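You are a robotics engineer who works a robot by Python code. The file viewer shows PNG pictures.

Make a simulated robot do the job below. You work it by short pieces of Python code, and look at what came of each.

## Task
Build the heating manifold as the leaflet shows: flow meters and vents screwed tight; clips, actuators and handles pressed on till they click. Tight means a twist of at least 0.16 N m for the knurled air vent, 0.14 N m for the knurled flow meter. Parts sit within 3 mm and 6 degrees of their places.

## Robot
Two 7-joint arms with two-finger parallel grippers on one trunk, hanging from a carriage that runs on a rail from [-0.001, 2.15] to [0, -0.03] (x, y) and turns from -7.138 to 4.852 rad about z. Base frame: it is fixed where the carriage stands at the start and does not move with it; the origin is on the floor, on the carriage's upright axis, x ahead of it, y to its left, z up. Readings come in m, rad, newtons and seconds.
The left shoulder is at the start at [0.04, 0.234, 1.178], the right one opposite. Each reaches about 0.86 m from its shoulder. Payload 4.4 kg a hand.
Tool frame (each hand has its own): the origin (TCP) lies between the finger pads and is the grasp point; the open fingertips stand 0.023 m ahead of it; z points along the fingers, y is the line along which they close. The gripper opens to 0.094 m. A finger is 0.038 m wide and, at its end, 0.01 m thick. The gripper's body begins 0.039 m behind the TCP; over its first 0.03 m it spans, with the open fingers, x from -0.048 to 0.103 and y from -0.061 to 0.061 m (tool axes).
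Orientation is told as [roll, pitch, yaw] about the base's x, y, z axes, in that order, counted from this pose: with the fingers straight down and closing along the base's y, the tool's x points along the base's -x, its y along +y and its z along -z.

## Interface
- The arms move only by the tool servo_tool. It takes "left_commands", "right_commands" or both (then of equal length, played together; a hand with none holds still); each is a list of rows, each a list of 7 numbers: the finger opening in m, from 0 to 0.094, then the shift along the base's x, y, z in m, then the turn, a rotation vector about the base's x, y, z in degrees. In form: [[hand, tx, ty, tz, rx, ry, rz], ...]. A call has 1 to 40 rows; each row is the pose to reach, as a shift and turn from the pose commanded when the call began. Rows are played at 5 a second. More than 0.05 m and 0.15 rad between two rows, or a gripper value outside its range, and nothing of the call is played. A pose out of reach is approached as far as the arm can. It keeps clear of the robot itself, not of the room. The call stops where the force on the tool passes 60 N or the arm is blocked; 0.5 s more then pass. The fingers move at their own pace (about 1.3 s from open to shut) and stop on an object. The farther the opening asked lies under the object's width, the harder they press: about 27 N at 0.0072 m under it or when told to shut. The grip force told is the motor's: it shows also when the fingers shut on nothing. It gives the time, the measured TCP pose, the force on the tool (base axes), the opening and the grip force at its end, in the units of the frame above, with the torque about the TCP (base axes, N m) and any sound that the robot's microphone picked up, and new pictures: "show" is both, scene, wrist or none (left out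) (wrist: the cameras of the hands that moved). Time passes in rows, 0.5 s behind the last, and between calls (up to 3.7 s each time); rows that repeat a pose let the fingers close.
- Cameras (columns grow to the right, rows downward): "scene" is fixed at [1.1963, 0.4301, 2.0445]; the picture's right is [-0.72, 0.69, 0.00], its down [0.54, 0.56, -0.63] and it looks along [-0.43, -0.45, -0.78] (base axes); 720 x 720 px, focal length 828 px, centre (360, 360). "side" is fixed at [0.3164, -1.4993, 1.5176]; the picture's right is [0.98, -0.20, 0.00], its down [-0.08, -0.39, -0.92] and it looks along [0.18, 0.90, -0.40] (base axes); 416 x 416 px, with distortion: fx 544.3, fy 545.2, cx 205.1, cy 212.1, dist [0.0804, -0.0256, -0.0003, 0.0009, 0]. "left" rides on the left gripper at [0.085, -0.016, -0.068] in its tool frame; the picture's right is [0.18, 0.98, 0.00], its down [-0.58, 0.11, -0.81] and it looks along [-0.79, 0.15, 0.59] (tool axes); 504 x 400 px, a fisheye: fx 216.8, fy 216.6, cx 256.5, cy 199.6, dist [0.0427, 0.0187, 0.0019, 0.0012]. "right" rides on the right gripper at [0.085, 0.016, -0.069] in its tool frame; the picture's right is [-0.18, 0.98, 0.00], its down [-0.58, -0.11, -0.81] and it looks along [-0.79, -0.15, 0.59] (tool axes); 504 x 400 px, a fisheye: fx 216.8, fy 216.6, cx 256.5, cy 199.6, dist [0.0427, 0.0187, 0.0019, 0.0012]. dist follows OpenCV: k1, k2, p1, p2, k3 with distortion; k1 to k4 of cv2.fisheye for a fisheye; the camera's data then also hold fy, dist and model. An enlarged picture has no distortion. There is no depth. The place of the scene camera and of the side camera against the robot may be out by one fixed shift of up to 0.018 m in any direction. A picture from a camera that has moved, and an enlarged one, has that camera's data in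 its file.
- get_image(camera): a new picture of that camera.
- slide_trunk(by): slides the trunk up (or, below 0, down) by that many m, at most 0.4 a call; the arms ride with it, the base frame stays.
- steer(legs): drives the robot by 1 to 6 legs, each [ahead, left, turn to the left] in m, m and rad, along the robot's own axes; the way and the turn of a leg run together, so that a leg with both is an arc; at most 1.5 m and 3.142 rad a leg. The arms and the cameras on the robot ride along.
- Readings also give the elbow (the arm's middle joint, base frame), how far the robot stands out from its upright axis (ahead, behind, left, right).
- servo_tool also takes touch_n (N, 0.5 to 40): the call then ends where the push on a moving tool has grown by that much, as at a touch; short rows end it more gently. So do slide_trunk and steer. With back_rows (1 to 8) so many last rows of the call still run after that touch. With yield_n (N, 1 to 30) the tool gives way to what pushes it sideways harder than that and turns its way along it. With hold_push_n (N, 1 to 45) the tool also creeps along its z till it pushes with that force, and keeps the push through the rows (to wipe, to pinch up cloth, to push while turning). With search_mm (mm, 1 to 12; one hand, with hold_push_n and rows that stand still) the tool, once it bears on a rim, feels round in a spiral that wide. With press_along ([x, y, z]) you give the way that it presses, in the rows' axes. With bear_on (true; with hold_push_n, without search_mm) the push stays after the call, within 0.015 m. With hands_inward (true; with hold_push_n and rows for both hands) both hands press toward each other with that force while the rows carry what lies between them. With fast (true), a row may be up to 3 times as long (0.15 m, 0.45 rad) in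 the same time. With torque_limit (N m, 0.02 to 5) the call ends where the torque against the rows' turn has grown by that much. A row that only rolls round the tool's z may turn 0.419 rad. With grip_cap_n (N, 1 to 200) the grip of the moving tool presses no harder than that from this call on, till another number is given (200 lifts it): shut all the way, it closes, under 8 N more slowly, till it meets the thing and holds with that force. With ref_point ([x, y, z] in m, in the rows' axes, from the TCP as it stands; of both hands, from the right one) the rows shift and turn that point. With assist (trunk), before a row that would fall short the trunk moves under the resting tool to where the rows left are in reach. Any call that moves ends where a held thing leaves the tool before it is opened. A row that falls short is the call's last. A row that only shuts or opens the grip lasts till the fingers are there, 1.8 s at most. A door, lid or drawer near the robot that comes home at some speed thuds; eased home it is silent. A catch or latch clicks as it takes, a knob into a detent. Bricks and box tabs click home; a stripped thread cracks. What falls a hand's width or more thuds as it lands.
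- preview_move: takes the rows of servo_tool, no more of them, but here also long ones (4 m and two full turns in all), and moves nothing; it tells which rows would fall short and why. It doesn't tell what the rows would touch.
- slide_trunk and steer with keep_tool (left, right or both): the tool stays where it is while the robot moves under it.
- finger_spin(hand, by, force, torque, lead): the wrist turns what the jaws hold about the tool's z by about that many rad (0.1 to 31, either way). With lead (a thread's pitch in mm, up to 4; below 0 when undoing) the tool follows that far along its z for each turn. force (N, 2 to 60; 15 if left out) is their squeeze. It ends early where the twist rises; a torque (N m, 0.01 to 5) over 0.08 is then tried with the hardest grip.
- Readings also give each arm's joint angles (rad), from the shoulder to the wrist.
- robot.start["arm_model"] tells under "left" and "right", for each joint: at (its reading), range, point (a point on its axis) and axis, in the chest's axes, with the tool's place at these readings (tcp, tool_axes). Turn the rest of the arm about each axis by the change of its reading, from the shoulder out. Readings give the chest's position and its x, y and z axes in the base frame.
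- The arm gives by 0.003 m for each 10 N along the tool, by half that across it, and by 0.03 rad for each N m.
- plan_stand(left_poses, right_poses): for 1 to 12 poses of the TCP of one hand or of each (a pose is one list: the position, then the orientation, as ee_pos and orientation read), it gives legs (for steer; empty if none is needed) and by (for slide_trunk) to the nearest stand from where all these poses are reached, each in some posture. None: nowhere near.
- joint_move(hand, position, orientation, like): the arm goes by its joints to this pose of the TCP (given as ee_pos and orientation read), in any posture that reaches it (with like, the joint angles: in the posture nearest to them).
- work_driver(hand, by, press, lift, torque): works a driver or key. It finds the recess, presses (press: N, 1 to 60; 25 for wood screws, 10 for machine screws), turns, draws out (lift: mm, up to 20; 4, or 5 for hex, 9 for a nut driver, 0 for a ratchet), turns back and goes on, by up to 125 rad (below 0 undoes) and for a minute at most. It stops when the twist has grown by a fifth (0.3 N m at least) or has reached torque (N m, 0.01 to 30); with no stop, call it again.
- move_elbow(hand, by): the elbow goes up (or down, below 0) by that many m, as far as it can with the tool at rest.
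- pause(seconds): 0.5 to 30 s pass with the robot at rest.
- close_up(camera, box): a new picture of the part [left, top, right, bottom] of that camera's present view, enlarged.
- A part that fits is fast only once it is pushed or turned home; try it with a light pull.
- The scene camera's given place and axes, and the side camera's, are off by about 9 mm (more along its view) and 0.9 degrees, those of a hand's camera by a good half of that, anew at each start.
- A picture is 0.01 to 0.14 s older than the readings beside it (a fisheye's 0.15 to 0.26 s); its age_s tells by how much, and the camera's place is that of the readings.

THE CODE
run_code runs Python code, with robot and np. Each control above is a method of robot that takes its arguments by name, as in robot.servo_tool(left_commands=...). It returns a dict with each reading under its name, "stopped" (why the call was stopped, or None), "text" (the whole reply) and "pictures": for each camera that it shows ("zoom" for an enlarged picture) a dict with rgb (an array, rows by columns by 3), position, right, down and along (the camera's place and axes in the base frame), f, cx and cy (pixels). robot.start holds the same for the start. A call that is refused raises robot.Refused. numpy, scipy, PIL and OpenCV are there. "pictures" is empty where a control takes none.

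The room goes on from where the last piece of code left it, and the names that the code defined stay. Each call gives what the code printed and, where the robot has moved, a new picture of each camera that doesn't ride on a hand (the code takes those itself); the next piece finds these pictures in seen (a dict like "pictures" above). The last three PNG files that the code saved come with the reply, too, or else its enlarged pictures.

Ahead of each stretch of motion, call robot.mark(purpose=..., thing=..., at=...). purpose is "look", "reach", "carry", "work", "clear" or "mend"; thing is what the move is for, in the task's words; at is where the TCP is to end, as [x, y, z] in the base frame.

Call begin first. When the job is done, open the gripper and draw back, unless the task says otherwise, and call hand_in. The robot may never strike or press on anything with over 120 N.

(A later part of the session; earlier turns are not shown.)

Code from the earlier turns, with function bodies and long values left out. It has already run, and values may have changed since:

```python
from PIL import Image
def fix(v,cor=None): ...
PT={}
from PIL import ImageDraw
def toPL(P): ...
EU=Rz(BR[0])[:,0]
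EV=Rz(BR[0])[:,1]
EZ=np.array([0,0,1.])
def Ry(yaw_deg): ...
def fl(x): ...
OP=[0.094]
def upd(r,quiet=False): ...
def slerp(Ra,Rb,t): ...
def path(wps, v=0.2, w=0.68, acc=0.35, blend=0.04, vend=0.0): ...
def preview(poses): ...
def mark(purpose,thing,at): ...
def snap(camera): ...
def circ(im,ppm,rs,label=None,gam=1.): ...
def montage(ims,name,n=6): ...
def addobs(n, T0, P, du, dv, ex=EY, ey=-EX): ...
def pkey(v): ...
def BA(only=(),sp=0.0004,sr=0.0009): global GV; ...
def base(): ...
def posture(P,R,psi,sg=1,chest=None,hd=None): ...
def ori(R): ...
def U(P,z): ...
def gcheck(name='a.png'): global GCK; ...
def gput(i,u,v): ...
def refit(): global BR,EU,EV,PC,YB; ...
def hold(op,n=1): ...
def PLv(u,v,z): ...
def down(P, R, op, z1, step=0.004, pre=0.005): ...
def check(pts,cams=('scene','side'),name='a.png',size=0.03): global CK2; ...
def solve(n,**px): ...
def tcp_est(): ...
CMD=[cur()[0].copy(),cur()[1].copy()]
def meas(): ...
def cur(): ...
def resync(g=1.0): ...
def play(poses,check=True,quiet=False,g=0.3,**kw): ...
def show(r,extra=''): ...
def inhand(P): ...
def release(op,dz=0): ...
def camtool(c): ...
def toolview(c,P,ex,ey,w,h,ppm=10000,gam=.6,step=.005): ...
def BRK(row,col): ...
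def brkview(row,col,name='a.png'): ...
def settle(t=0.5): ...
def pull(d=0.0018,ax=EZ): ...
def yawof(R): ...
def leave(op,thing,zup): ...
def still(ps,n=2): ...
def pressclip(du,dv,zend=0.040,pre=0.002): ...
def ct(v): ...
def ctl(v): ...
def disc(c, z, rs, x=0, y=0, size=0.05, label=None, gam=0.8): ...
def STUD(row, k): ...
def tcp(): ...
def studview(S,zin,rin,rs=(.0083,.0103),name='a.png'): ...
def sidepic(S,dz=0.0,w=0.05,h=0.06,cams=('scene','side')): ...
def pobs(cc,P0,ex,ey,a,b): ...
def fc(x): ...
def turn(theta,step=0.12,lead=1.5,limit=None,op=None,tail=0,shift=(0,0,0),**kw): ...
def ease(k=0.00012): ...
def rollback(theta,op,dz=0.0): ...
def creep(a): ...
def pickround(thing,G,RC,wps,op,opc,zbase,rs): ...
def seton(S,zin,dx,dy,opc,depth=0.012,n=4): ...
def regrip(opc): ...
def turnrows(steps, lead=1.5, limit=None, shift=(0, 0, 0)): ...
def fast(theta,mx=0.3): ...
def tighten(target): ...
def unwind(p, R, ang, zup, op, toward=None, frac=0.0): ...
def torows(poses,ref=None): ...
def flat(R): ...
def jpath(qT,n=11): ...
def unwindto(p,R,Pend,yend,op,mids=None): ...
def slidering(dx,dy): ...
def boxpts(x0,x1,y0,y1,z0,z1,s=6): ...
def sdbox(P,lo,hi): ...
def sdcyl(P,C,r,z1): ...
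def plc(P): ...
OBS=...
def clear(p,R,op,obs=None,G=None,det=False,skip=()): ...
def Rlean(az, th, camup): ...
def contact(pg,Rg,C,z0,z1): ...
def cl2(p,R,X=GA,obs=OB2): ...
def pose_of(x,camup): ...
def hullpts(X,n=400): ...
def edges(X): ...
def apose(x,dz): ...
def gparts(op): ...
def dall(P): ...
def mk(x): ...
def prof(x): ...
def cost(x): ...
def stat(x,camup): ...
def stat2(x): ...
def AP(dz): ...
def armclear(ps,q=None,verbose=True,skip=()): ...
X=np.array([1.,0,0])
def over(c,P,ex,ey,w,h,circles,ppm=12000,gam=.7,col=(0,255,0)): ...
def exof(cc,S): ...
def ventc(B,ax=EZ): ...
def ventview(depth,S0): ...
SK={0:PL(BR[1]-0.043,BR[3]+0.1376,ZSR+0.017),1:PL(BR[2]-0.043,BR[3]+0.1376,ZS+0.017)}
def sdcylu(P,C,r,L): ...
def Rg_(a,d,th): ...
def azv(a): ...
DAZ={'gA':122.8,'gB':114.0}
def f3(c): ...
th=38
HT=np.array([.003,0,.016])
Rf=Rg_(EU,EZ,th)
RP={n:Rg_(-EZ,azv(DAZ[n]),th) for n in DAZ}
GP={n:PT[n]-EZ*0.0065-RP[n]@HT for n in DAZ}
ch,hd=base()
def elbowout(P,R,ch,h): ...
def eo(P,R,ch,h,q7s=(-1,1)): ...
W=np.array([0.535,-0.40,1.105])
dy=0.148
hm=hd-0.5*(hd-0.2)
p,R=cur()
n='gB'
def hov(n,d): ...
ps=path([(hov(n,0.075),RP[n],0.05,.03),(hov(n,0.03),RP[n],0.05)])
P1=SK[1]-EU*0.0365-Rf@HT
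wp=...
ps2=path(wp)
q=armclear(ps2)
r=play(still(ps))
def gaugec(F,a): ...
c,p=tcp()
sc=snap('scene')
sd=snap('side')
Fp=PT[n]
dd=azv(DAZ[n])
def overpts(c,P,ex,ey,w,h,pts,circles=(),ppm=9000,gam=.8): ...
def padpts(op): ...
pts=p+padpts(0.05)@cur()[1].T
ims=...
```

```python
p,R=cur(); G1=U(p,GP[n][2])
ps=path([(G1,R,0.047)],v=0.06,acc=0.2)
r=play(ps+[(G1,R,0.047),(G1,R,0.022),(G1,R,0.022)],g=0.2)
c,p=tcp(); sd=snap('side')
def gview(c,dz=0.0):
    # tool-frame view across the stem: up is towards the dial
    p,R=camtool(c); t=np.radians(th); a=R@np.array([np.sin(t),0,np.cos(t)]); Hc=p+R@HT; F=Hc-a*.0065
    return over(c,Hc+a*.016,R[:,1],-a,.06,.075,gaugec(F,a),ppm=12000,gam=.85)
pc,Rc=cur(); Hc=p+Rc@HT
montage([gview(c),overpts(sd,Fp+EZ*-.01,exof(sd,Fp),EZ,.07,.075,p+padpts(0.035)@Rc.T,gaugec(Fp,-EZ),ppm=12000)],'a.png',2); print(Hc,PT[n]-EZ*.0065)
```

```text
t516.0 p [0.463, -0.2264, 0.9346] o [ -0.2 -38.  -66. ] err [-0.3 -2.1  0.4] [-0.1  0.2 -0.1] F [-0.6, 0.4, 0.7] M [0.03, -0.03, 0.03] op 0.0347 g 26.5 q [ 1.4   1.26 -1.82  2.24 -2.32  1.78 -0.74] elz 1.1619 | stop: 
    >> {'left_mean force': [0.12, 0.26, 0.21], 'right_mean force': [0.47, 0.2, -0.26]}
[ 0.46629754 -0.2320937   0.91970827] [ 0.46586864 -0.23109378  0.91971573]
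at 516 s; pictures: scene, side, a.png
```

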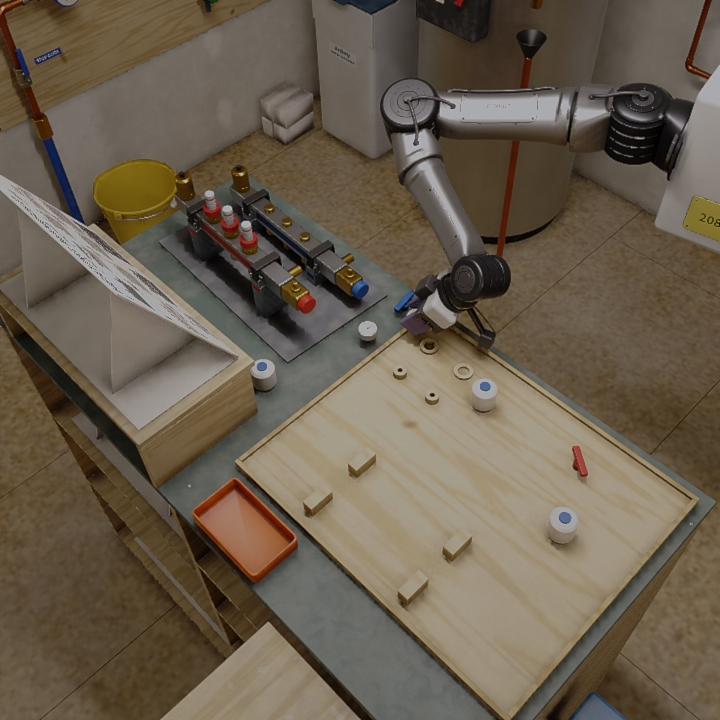

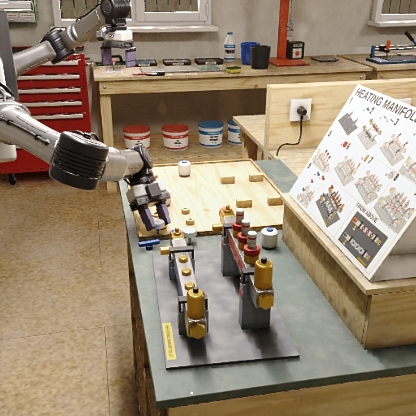

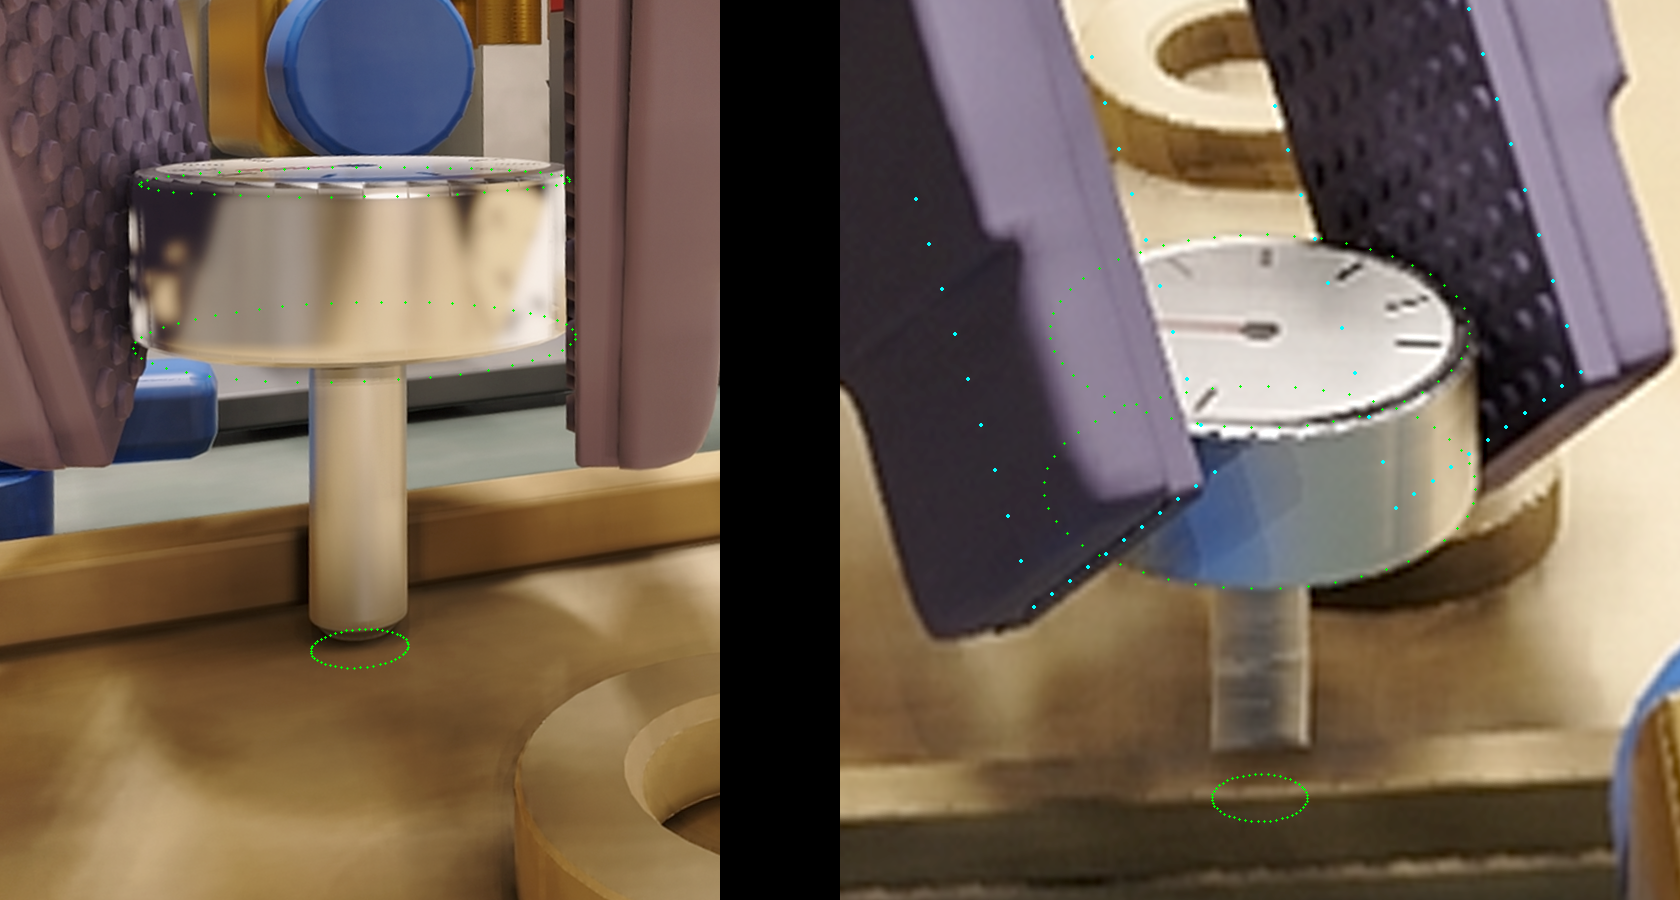

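```python
def gpts():
    t_=np.radians(th); a=np.array([np.sin(t_),0,np.cos(t_)]); d=np.array([np.cos(t_),0,-np.sin(t_)]); y=np.array([0,1.,0])
    return np.array([HT+a*s+r_*(d*np.cos(b)+y*np.sin(b)) for s,r_ in((-.0065,.018),(.0065,.018),(.02,.004),(.0325,.004)) for b in np.linspace(0,2*np.pi,12,endpoint=False)])
def heldclear(ps,X,skip=()): print([round(min(f(p_+X@R_.T).min() for k,f in OBS.items() if k not in skip)*1000) for p_,R_,_ in ps])
p,R=cur(); k=1; SKk=SK[k]+EV*0.0005
P1=SKk-EU*(0.0065+0.026+0.003)-Rf@HT-EZ*0.0007
wp=[(p+EZ*0.05,R,0.022,.03),(U(p*0.6+P1*0.4,1.06),slerp(R,Rf,0.4),0.022,.06),(P1+EZ*0.045-EU*0.006,Rf,0.022,.03),(P1,Rf,0.022)]
ps=still(path(wp,v=0.18,w=0.7)); print(len(ps)); armclear([(a,b,0.035) for a,b,_ in ps],skip=('gB',)); heldclear(ps,gpts(),('gB',)); print(preview(ps))
```

```text
24
16 fin-tray a126 q7 -0.8 ez 1.17 e0 | 38 fin-tray a144 q7 -0.8 ez 1.17 e0 | 65 fin-tray a169 q7 -0.8 ez 1.18 e0 | 66 fin-ret a178 q7 -0.7 ez 1.19 e0 | 64 fin-ret a189 q7 -0.7 ez 1.19 e0 | 65 fin-ret a201 q7 -0.6 ez 1.19 e0 | 67 fin-ret a211 q7 -0.5 ez 1.19 e0 | 71 fin-ret a216 q7 -0.5 ez 1.19 e0 | 72 fin-ret a216 q7 -0.4 ez 1.19 e0 | 71 fin-ret a213 q7 -0.4 ez 1.19 e0 | 64 fin-spin a206 q7 -0.3 ez 1.19 e0 | 57 fin-spin a199 q7 -0.2 ez 1.19 e0 | 50 fin-spin a192 q7 -0.1 ez 1.19 e0 | 45 fin-spin a186 q7 -0.0 ez 1.19 e0 | 40 fin-spin a180 q7 0.1 ez 1.19 e0 | 38 fin-spin a175 q7 0.2 ez 1.19 e0 | 37 fin-spin a170 q7 0.3 ez 1.18 e0 | 39 fin-spin a164 q7 0.4 ez 1.18 e0 | 42 fin-spin a153 q7 0.6 ez 1.18 e0 | 24 fin-rpil a129 q7 0.7 ez 1.17 e0 | 9 fin-rpil a115 q7 0.7 ez 1.17 e0 | 5 fin-rpil a110 q7 0.7 ez 1.17 e0 | 5 fin-rpil a110 q7 0.7 ez 1.17 e0 | 5 fin-rpil a110 q7 0.7 ez 1.17 e0
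[-1, 21, 49, 60, 63, 62, 64, 67, 69, 69, 63, 57, 53, 50, 48, 49, 46, 38, 31, 9, 4, 3, 3, 3]
every row is in reach
at 516 s; pictures: scene, side
```

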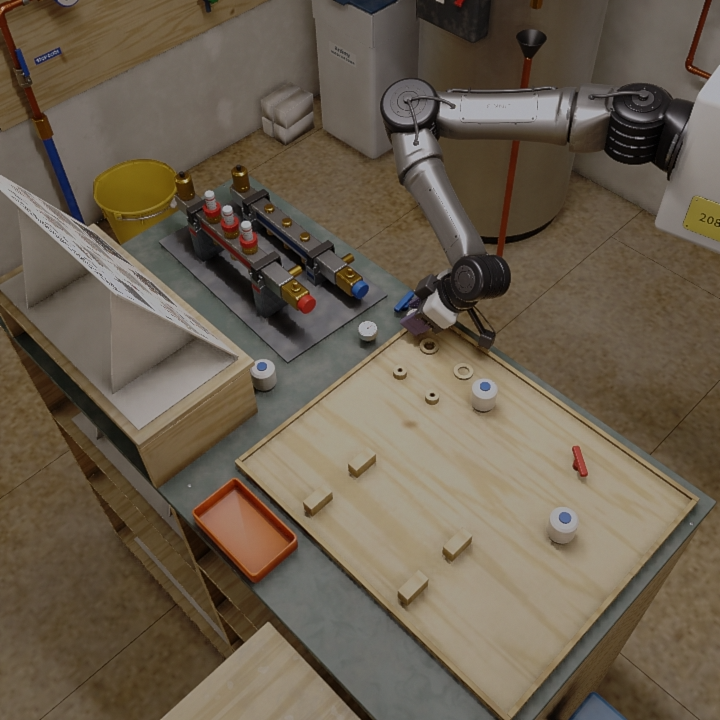

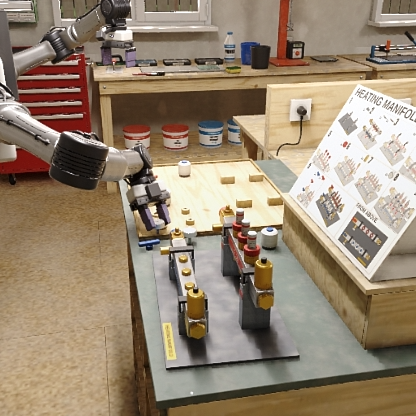

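```python
mark('carry','gauge',SKk-EU*0.0055-Rf@HT)
r=play(ps)
def sockview(k,F):
    c,p=tcp(); sc=snap('scene'); sd=snap('side'); M=SK[k]
    cs=[(M,.009,EU),(M+EU*.026,.009,EU)]+gaugec(F,EU)+[(F+EU*.02,.004,EU)]
    Q=M-EU*0.012
    montage([over(c,Q,EU,EV,.08,.045,cs,ppm=12000,gam=.85),over(sc,Q,EU,EV,.08,.045,cs,ppm=12000,gam=.6),over(sd,Q,EU,EZ,.08,.045,cs,ppm=12000,gam=.8)],'a.png',2)
    print('head est',toPL(p+cur()[1]@HT)*1000,'socket',toPL(M)*1000)
sockview(1,SK[1]-EU*0.043)
```

```text
t520.9 p [0.5206, -0.4174, 0.9924] o [  0.   52.  176.7] err [-0.4 -1.3 -0.5] [-0.  -0.  -0.1] F [-0.1, 0.2, -0.1] M [0.03, 0.01, -0.02] op 0.0347 g 26.9 q [ 1.76  1.86 -2.01  1.95 -2.29  0.56  0.73] elz 1.1667 | stop: 
    >> {'left_mean force': [0.45, 0.38, 0.39], 'right_mean force': [0.16, 0.37, -0.03]}
head est [-19.07778633 126.77988079 985.50313968] socket [ 16.95768194 127.16860257 986.13398592]
at 521 s; pictures: scene, side, a.png
```

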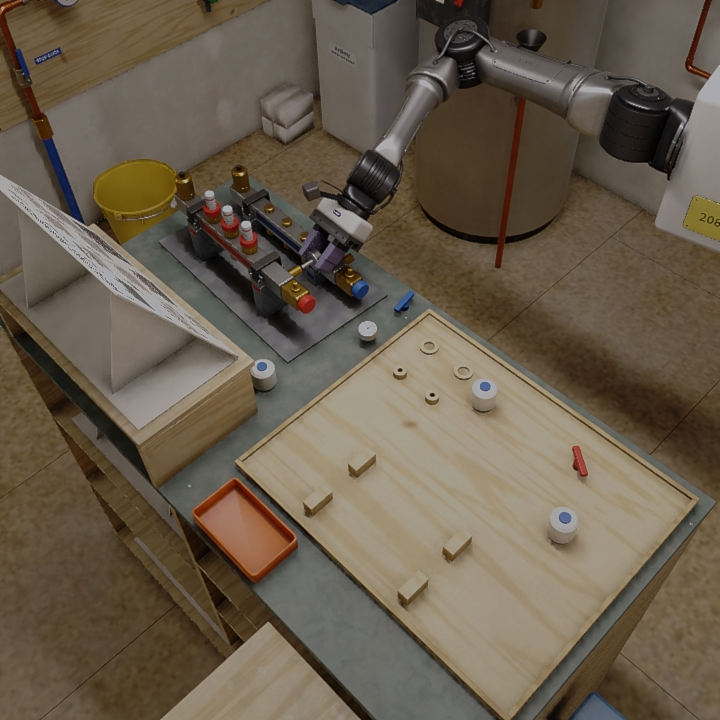

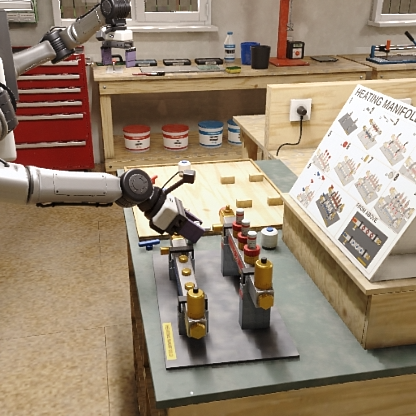

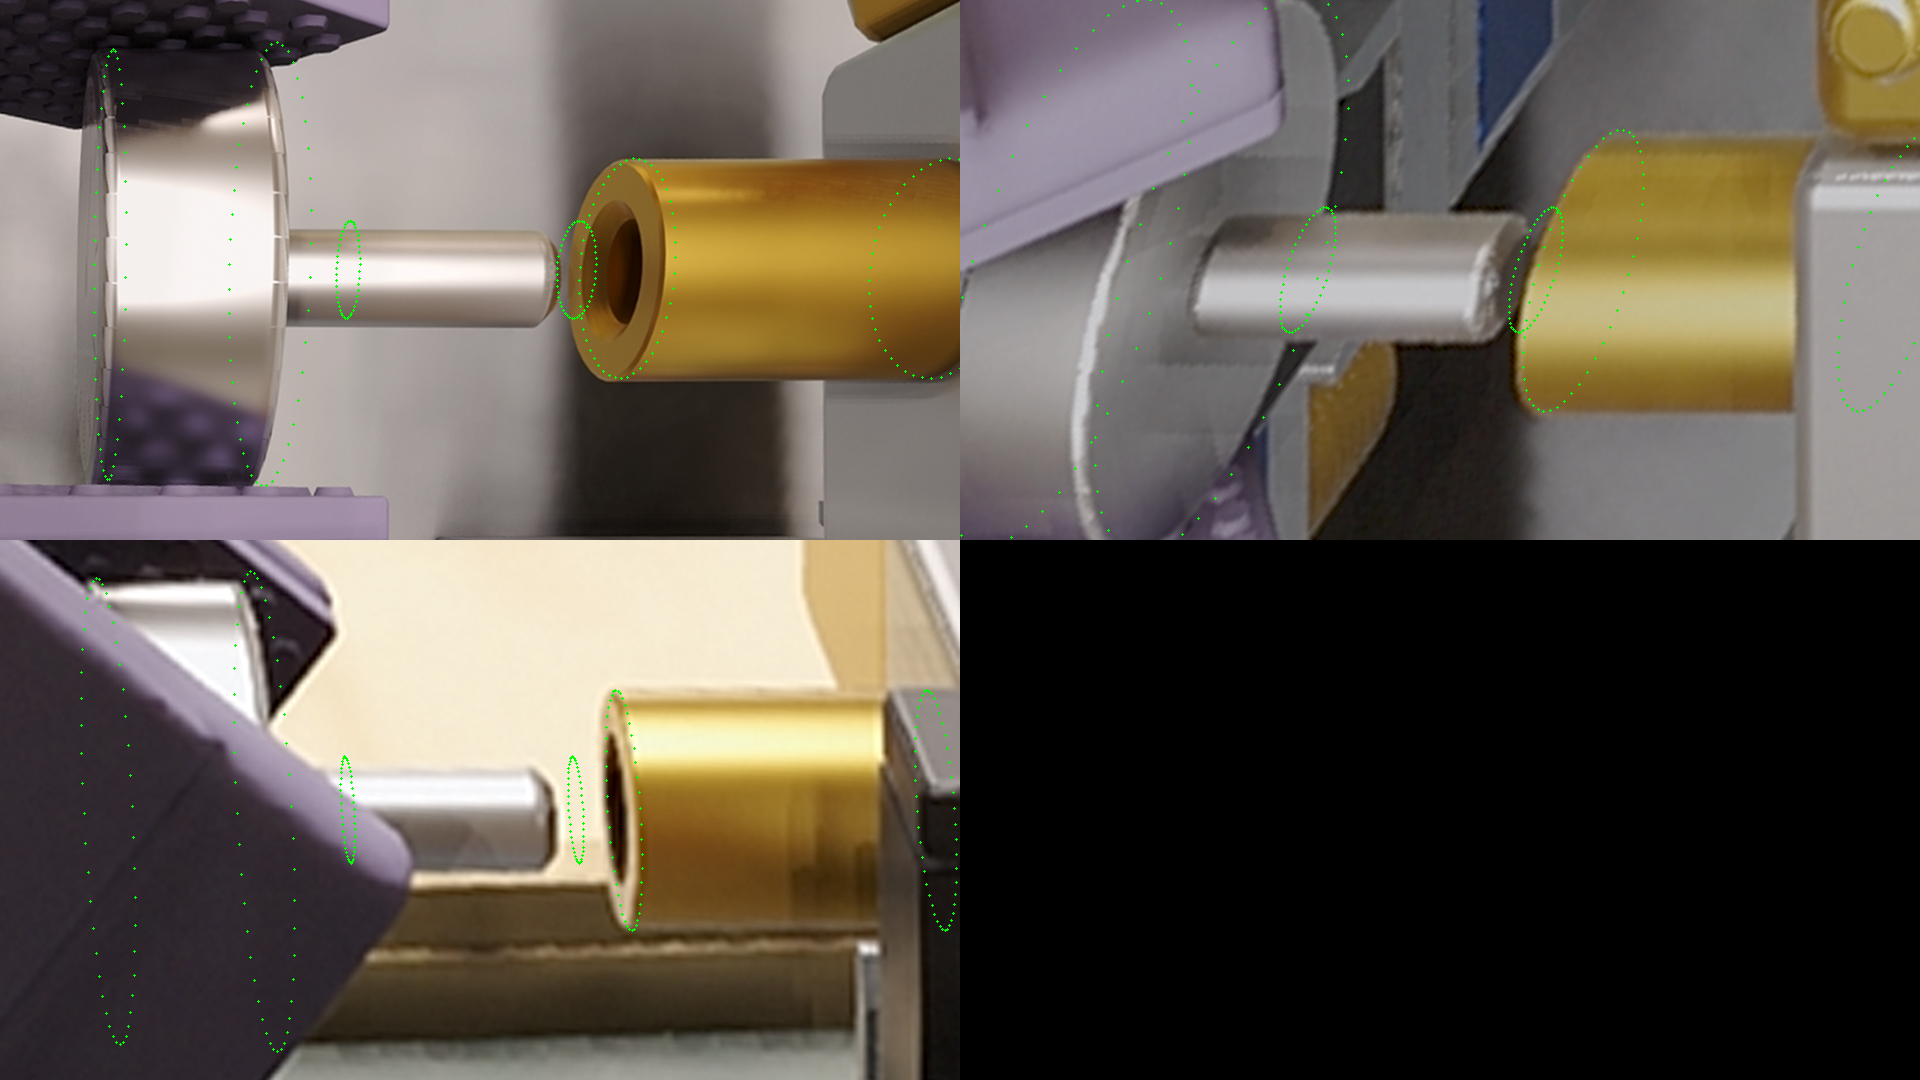

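```python
def pushin(dv,dz,L,n=6):
    p,R=cur(); P=p+EV*dv/1000+EZ*dz/1000; op=OP[0]
    ps=[(P+EU*s,R,op) for s in [0.001]+list(np.arange(0.004,L,0.004))+[L]]
    r=play(ps,touch_n=n); print('went in %.1f mm'%((meas()[0]-p)@EU*1000),r.get('heard')); return r
mark('work','gauge',cur()[0]+EU*0.0312)
r=pushin(0.7,0.5,0.034); sockview(1,SK[1]-EU*0.013)
```

```text
t523.7 p [0.5521, -0.4176, 0.993] o [  0.1  52.  176.8] err [-0.  -0.1 -0.3] [-0.   0.  -0.1] F [0.0, -0.3, 0.5] M [0.02, -0.02, -0.01] op 0.0347 g 27.3 q [ 1.76  1.77 -2.01  1.86 -2.27  0.53  0.75] elz 1.174 | stop: stopped in row 10 (right hand): the force on the tool changed by as much as was asked; the commanded pose now 
went in 31.3 mm None
head est [ 12.46198494 127.62560316 985.73935839] socket [ 16.95768194 127.16860257 986.13398592]
at 524 s; pictures: scene, side, a.png
```

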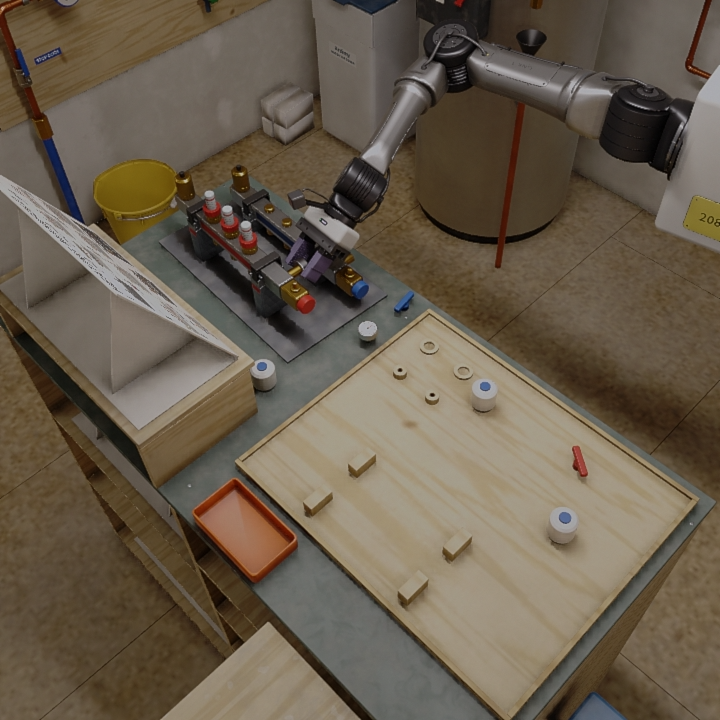

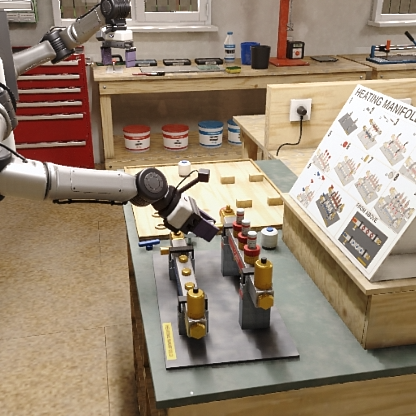

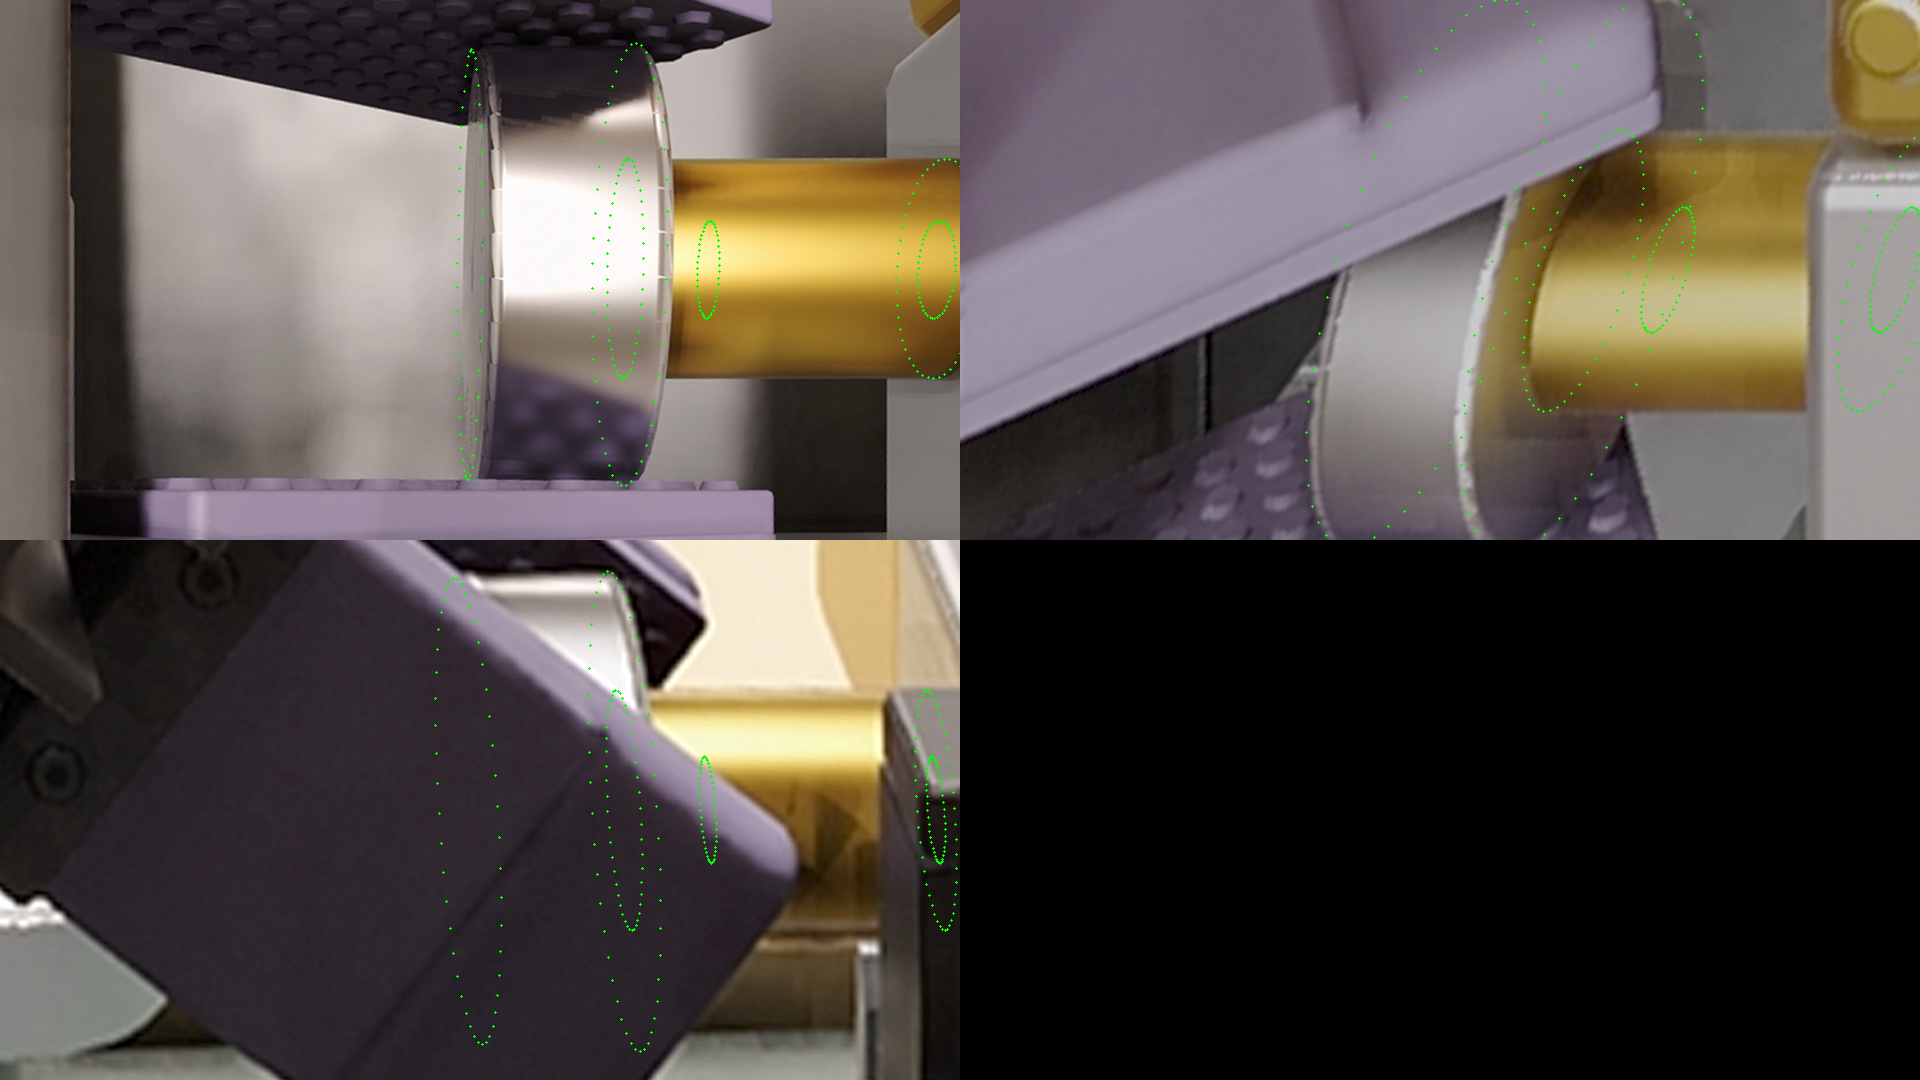

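```python
p,R=cur(); del OBS['gB']; OBS['G1']=lambda P:sdcylu(P,SK[1]-EU*0.0125,.018,.013)
n='gA'; mark('clear','gauge',p-R[:,2]*0.045)
r=play([(p,R,0.045)],g=0,quiet=True,check=False)
wp=[(p-R[:,2]*0.04+EZ*0.012,R,0.045,.025),(np.array([0.525,-0.35,1.055]),slerp(R,RP[n],0.5),0.048,.05),(hov(n,0.075),RP[n],0.05,.03),(hov(n,0.03),RP[n],0.05)]
ps=still(path(wp,v=0.18,w=0.7)); print(len(ps)); armclear(ps); print(preview(ps))
print(f3(clear(GP[n],RP[n],0.047,det=True,skip=('gA',))))
sockview(1,SK[1]-EU*0.0125)
```

```text
25
4 fin-G1 a105 q7 0.7 ez 1.17 e0 | 11 fin-G1 a124 q7 0.7 ez 1.17 e0 | 26 fin-G1 a148 q7 0.5 ez 1.17 e0 | 26 fin-G1 a155 q7 0.4 ez 1.18 e0 | 27 fin-G1 a160 q7 0.2 ez 1.18 e0 | 29 fin-G1 a164 q7 0.1 ez 1.18 e0 | 31 fin-G1 a168 q7 -0.0 ez 1.19 e0 | 34 fin-G1 a173 q7 -0.1 ez 1.19 e0 | 37 fin-spin a178 q7 -0.2 ez 1.19 e0 | 40 fin-spin a183 q7 -0.3 ez 1.19 e0 | 42 fin-spin a187 q7 -0.4 ez 1.19 e0 | 42 fin-spin a187 q7 -0.5 ez 1.19 e0 | 40 fin-spin a186 q7 -0.6 ez 1.19 e0 | 38 fin-spin a184 q7 -0.7 ez 1.19 e0 | 36 fin-flow a182 q7 -0.8 ez 1.19 e0 | 33 fin-flow a179 q7 -0.8 ez 1.19 e0 | 31 fin-flow a177 q7 -0.9 ez 1.19 e0 | 36 fin-flow a176 q7 -1.0 ez 1.19 e0 | 36 fin-ret a172 q7 -1.1 ez 1.19 e0 | 35 fin-ret a167 q7 -1.1 ez 1.19 e0 | 20 fin-ret a150 q7 -1.1 ez 1.18 e0 | 14 fin-ret a140 q7 -1.1 ez 1.18 e0 | 12 fin-gA a136 q7 -1.1 ez 1.18 e0 | 12 fin-gA a136 q7 -1.1 ez 1.18 e0 | 12 fin-gA a136 q7 -1.1 ez 1.18 e0
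every row is in reach
6:fin-tray 15:fin-ret 17:fin-table
head est [ 12.7347464  127.36545059 985.77119566] socket [ 16.95768194 127.16860257 986.13398592]
at 524 s; pictures: scene, side, a.png
```

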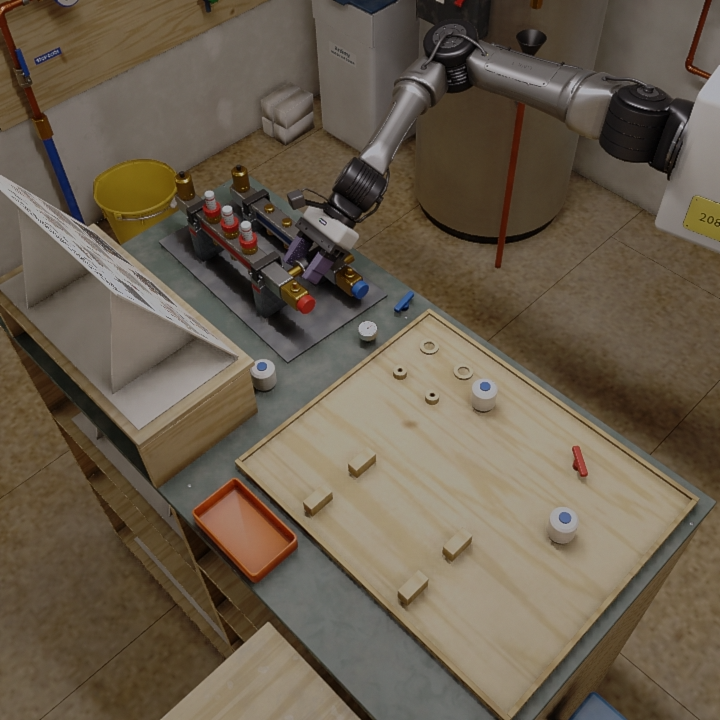

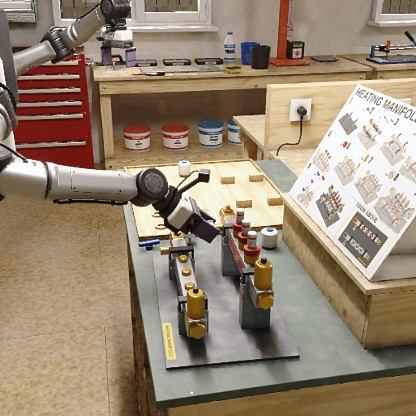

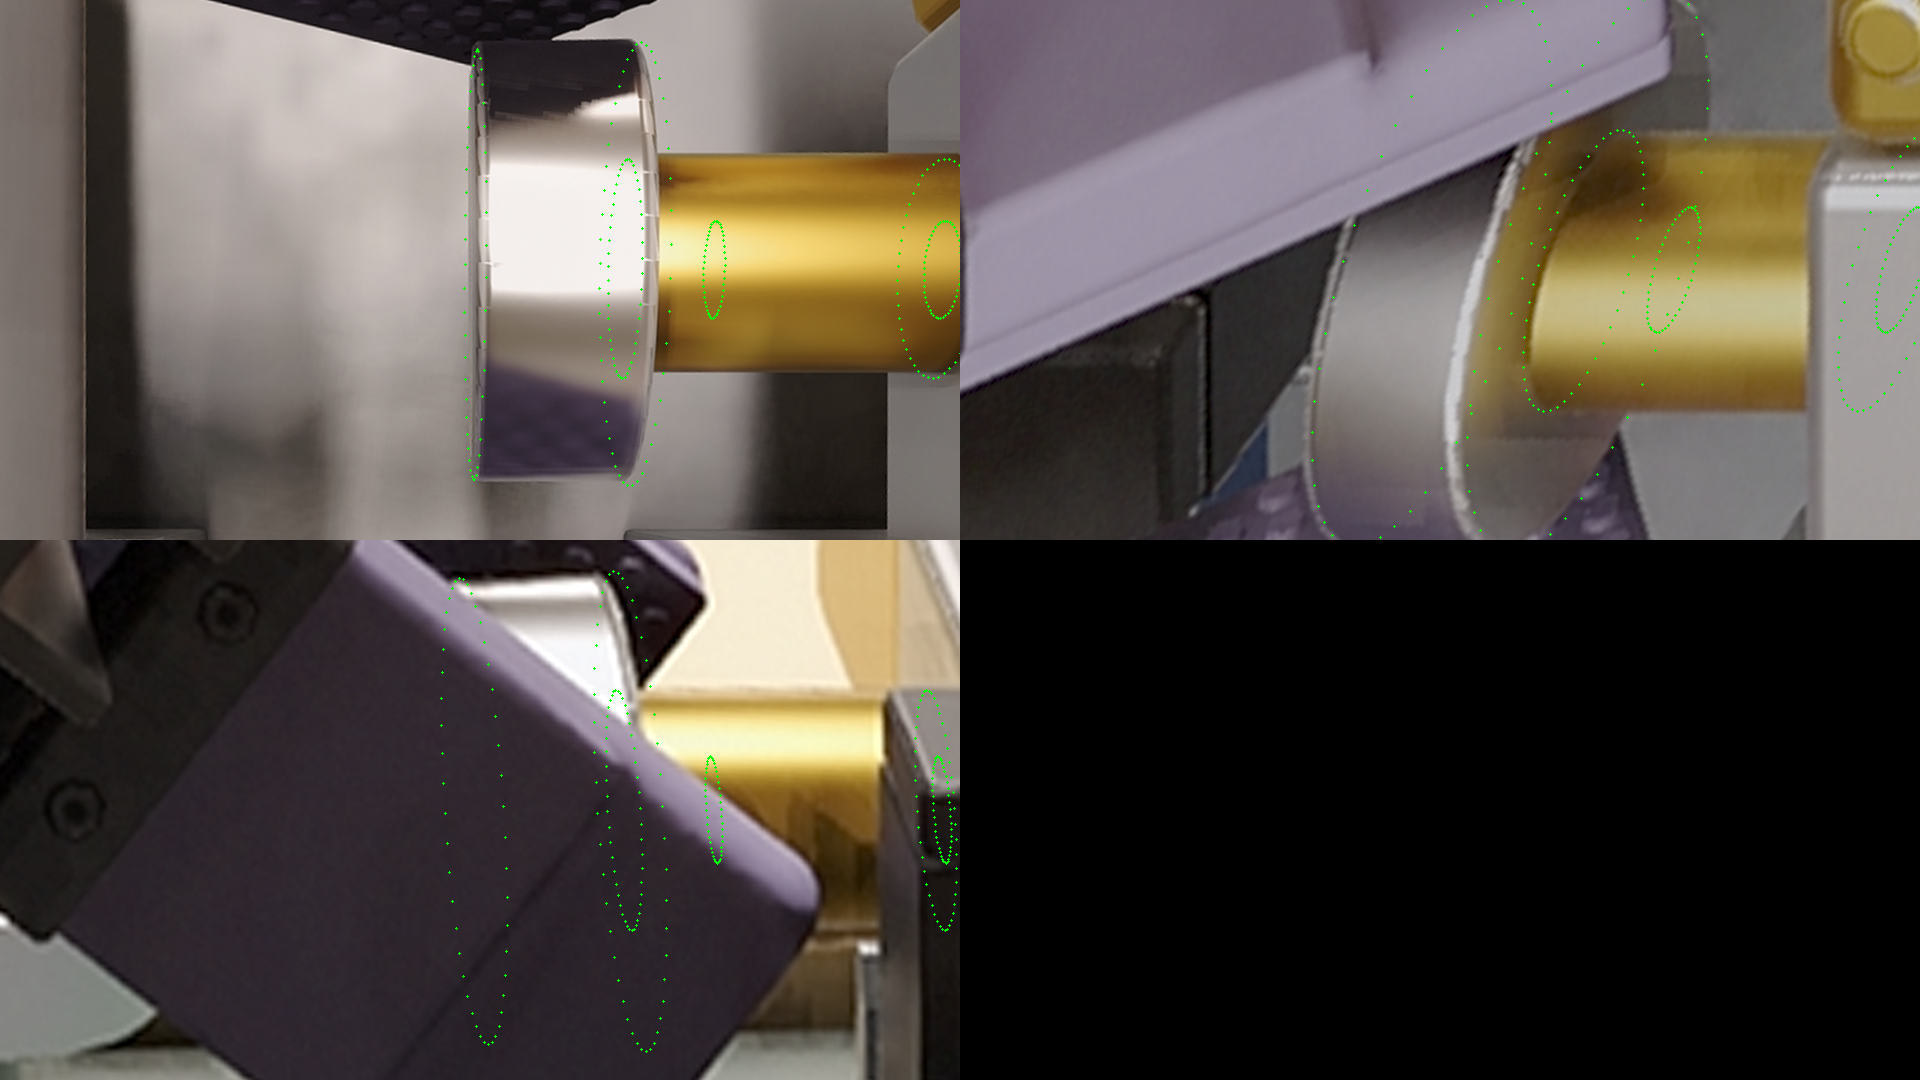

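```python
mark('reach','gauge',GP[n])
r=play(ps)
c,p=tcp(); sc=snap('scene'); sd=snap('side'); Fp=PT[n]
pts=p+padpts(0.05)@cur()[1].T
ims=[overpts(c,Fp,exof(c,Fp),EZ,.07,.085,pts,gaugec(Fp,-EZ)),overpts(sd,Fp+EZ*.01,exof(sd,Fp),EZ,.07,.085,pts,gaugec(Fp,-EZ)),over(sd,SK[1],EU,EZ,.06,.085,gaugec(SK[1]-EU*0.0125,EU),ppm=9000)]
montage(ims,'a.png',3); print(p,hov(n,.03),camtool(c)[0])
```

```text
t529.5 p [0.5384, -0.272, 0.9553] o [  0.  -38.  -57.1] err [ 0.8 -0.6  0.1] [0.  0.  0.1] F [0.5, 0.5, -0.7] M [-0.02, 0.03, -0.03] op 0.0499 g 0.1 q [ 1.48  1.3  -1.81  2.03 -2.35  1.57 -1.1 ] elz 1.1791 | stop: 
    >> {'left_mean force': [0.31, -0.47, 0.13], 'right_mean force': [-0.02, -0.09, 0.16]}
[ 0.53818416 -0.27163656  0.95533621] [ 0.53758385 -0.27137063  0.95522534] [ 0.53867923 -0.27142736  0.95554935]
at 530 s; pictures: scene, side, a.png
```

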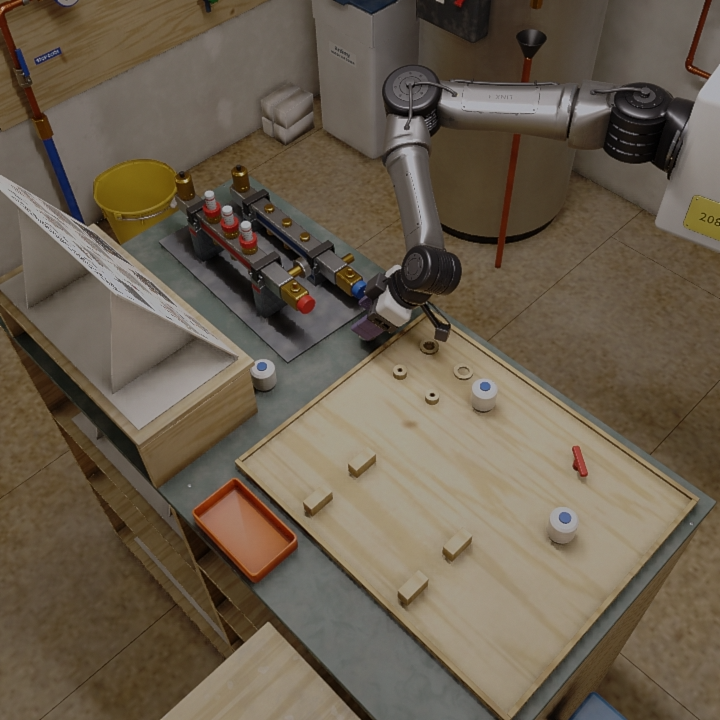

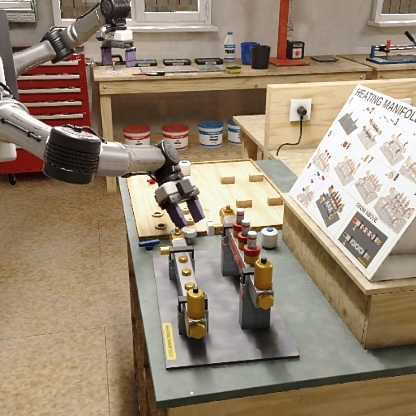

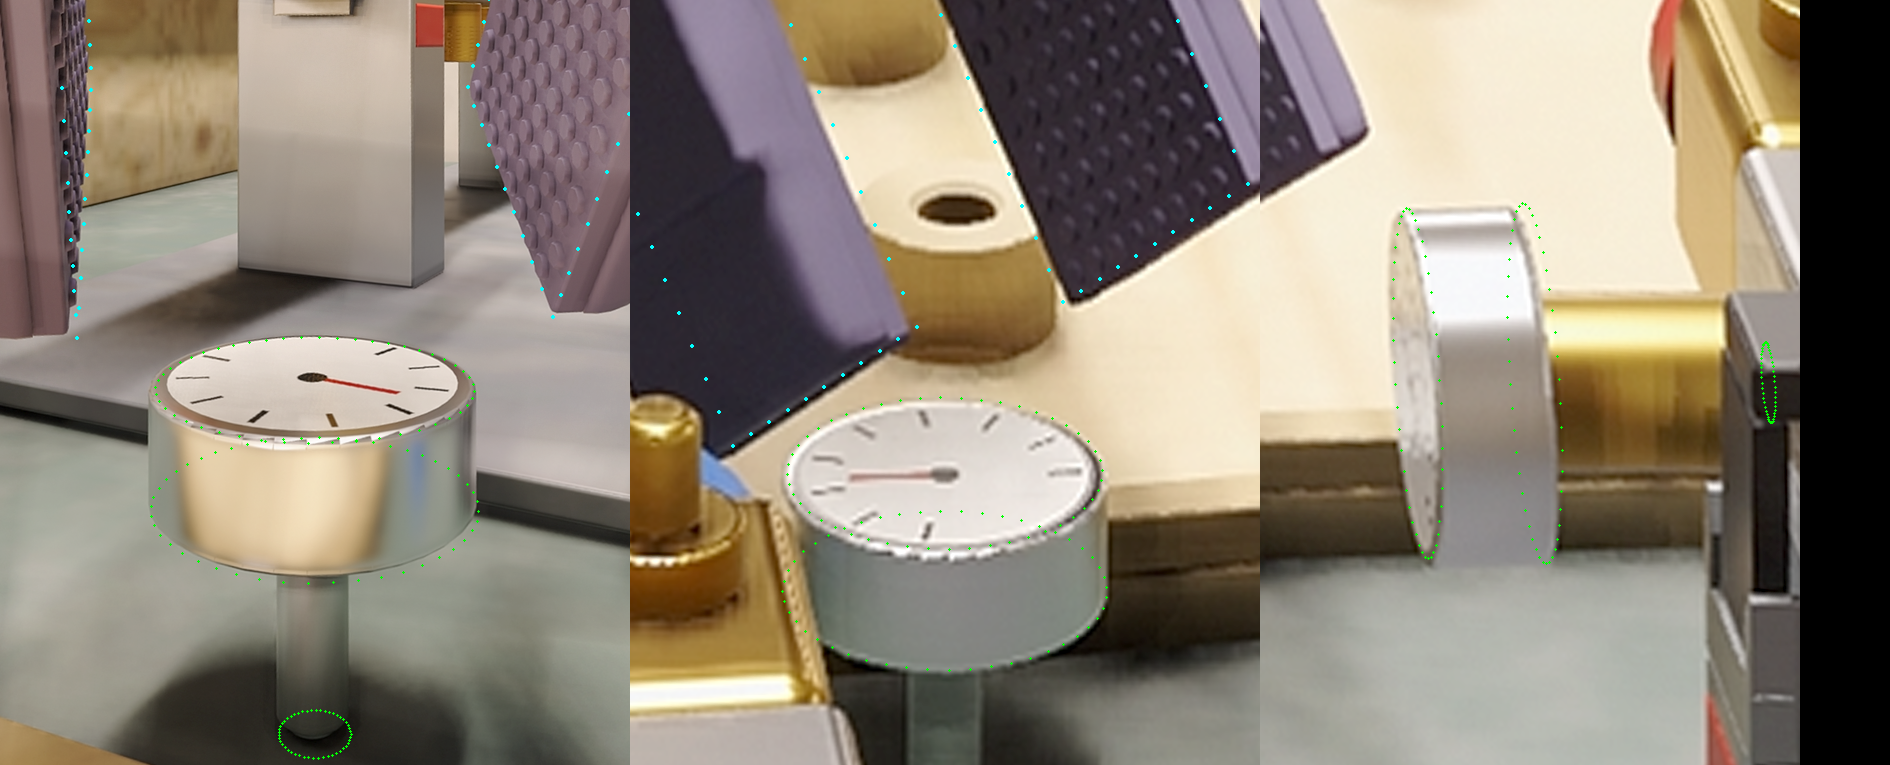

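```python
p,R=cur(); G1=U(p,GP[n][2])-X*0.0004
ps=path([(G1,R,0.047)],v=0.06,acc=0.2)
r=play(ps+[(G1,R,0.047),(G1,R,0.022),(G1,R,0.022)],g=0.2)
c,p=tcp(); sd=snap('side'); pc,Rc=cur(); Hc=p+Rc@HT
montage([gview(c),overpts(sd,Fp+EZ*-.01,exof(sd,Fp),EZ,.07,.075,p+padpts(0.035)@Rc.T,gaugec(Fp,-EZ),ppm=12000)],'a.png',2); print(Hc,PT[n]-EZ*.0065)
p,R=cur(); k=0; SKk=SK[k]+EV*0.001
P1=SKk-EU*(0.0065+0.026+0.003)-Rf@HT-EZ*0.0002
wp=[(p+EZ*0.06,R,0.022,.035),(np.array([0.465,-0.315,1.02]),slerp(R,Rf,0.4),0.022,.05),(P1+EZ*0.04-EU*0.008,Rf,0.022,.03),(P1,Rf,0.022)]
ps=still(path(wp,v=0.18,w=0.7)); print(len(ps)); q=armclear([(a,b,0.035) for a,b,_ in ps],skip=('gA',)); print(np.round(q,2)); heldclear(ps,gpts(),('gA',)); print(preview(ps+[(P1+EU*0.034,Rf,0.022)]))
```

```text
t531.6 p [0.5377, -0.2707, 0.9251] o [  0.  -38.  -57.2] err [ 0.3  0.9 -0.1] [ 0.  0. -0.] F [0.3, 1.0, 0.4] M [-0.01, -0.01, -0.02] op 0.0346 g 27.7 q [ 1.43  1.28 -1.83  2.   -2.39  1.53 -1.06] elz 1.1685 | stop: 
    >> {'left_mean force': [0.04, 0.04, -0.25], 'right_mean force': [0.08, 0.04, -0.3]}
[ 0.54152955 -0.27737372  0.9107039 ] [ 0.54163938 -0.27766357  0.91077018]
25
12 fin-tray a120 q7 -1.1 ez 1.17 e0 | 20 fin-ret a135 q7 -1.1 ez 1.18 e0 | 27 fin-ret a157 q7 -1.1 ez 1.18 e0 | 27 fin-ret a163 q7 -1.0 ez 1.19 e0 | 26 fin-ret a167 q7 -0.9 ez 1.19 e0 | 26 fin-ret a171 q7 -0.8 ez 1.19 e0 | 28 fin-ret a174 q7 -0.7 ez 1.19 e0 | 34 fin-ret a178 q7 -0.6 ez 1.19 e0 | 39 fin-ret a182 q7 -0.5 ez 1.19 e0 | 40 fin-spin a184 q7 -0.5 ez 1.19 e0 | 38 fin-spin a183 q7 -0.4 ez 1.19 e0 | 37 fin-spin a181 q7 -0.3 ez 1.19 e0 | 36 fin-spin a181 q7 -0.2 ez 1.19 e0 | 37 fin-spin a182 q7 -0.1 ez 1.19 e0 | 39 fin-spin a184 q7 -0.0 ez 1.18 e0 | 39 fin-sock a184 q7 0.1 ez 1.18 e0 | 38 fin-sock a184 q7 0.2 ez 1.17 e0 | 40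 fin-sock a184 q7 0.3 ez 1.16 e0 | 42 fin-sock a176 q7 0.4 ez 1.14 e0 | 44 fin-rpil a166 q7 0.4 ez 1.13 e0 | 34 fin-sock a143 q7 0.5 ez 1.11 e0 | 24 fin-sock a128 q7 0.5 ez 1.11 e0 | 22 fin-sock a123 q7 0.5 ez 1.10 e0 | 22 fin-sock a123 q7 0.5 ez 1.10 e0 | 22 fin-sock a123 q7 0.5 ez 1.10 e0
[ 1.93  2.25 -2.2   2.17 -2.35  0.57  0.51]
[8, 29, 36, 31, 28, 28, 28, 30, 32, 30, 27, 23, 22, 23, 24, 25, 27, 30, 33, 28, 10, 4, 3, 3, 3]
every row is in reach
at 532 s; pictures: scene, side, a.png
```

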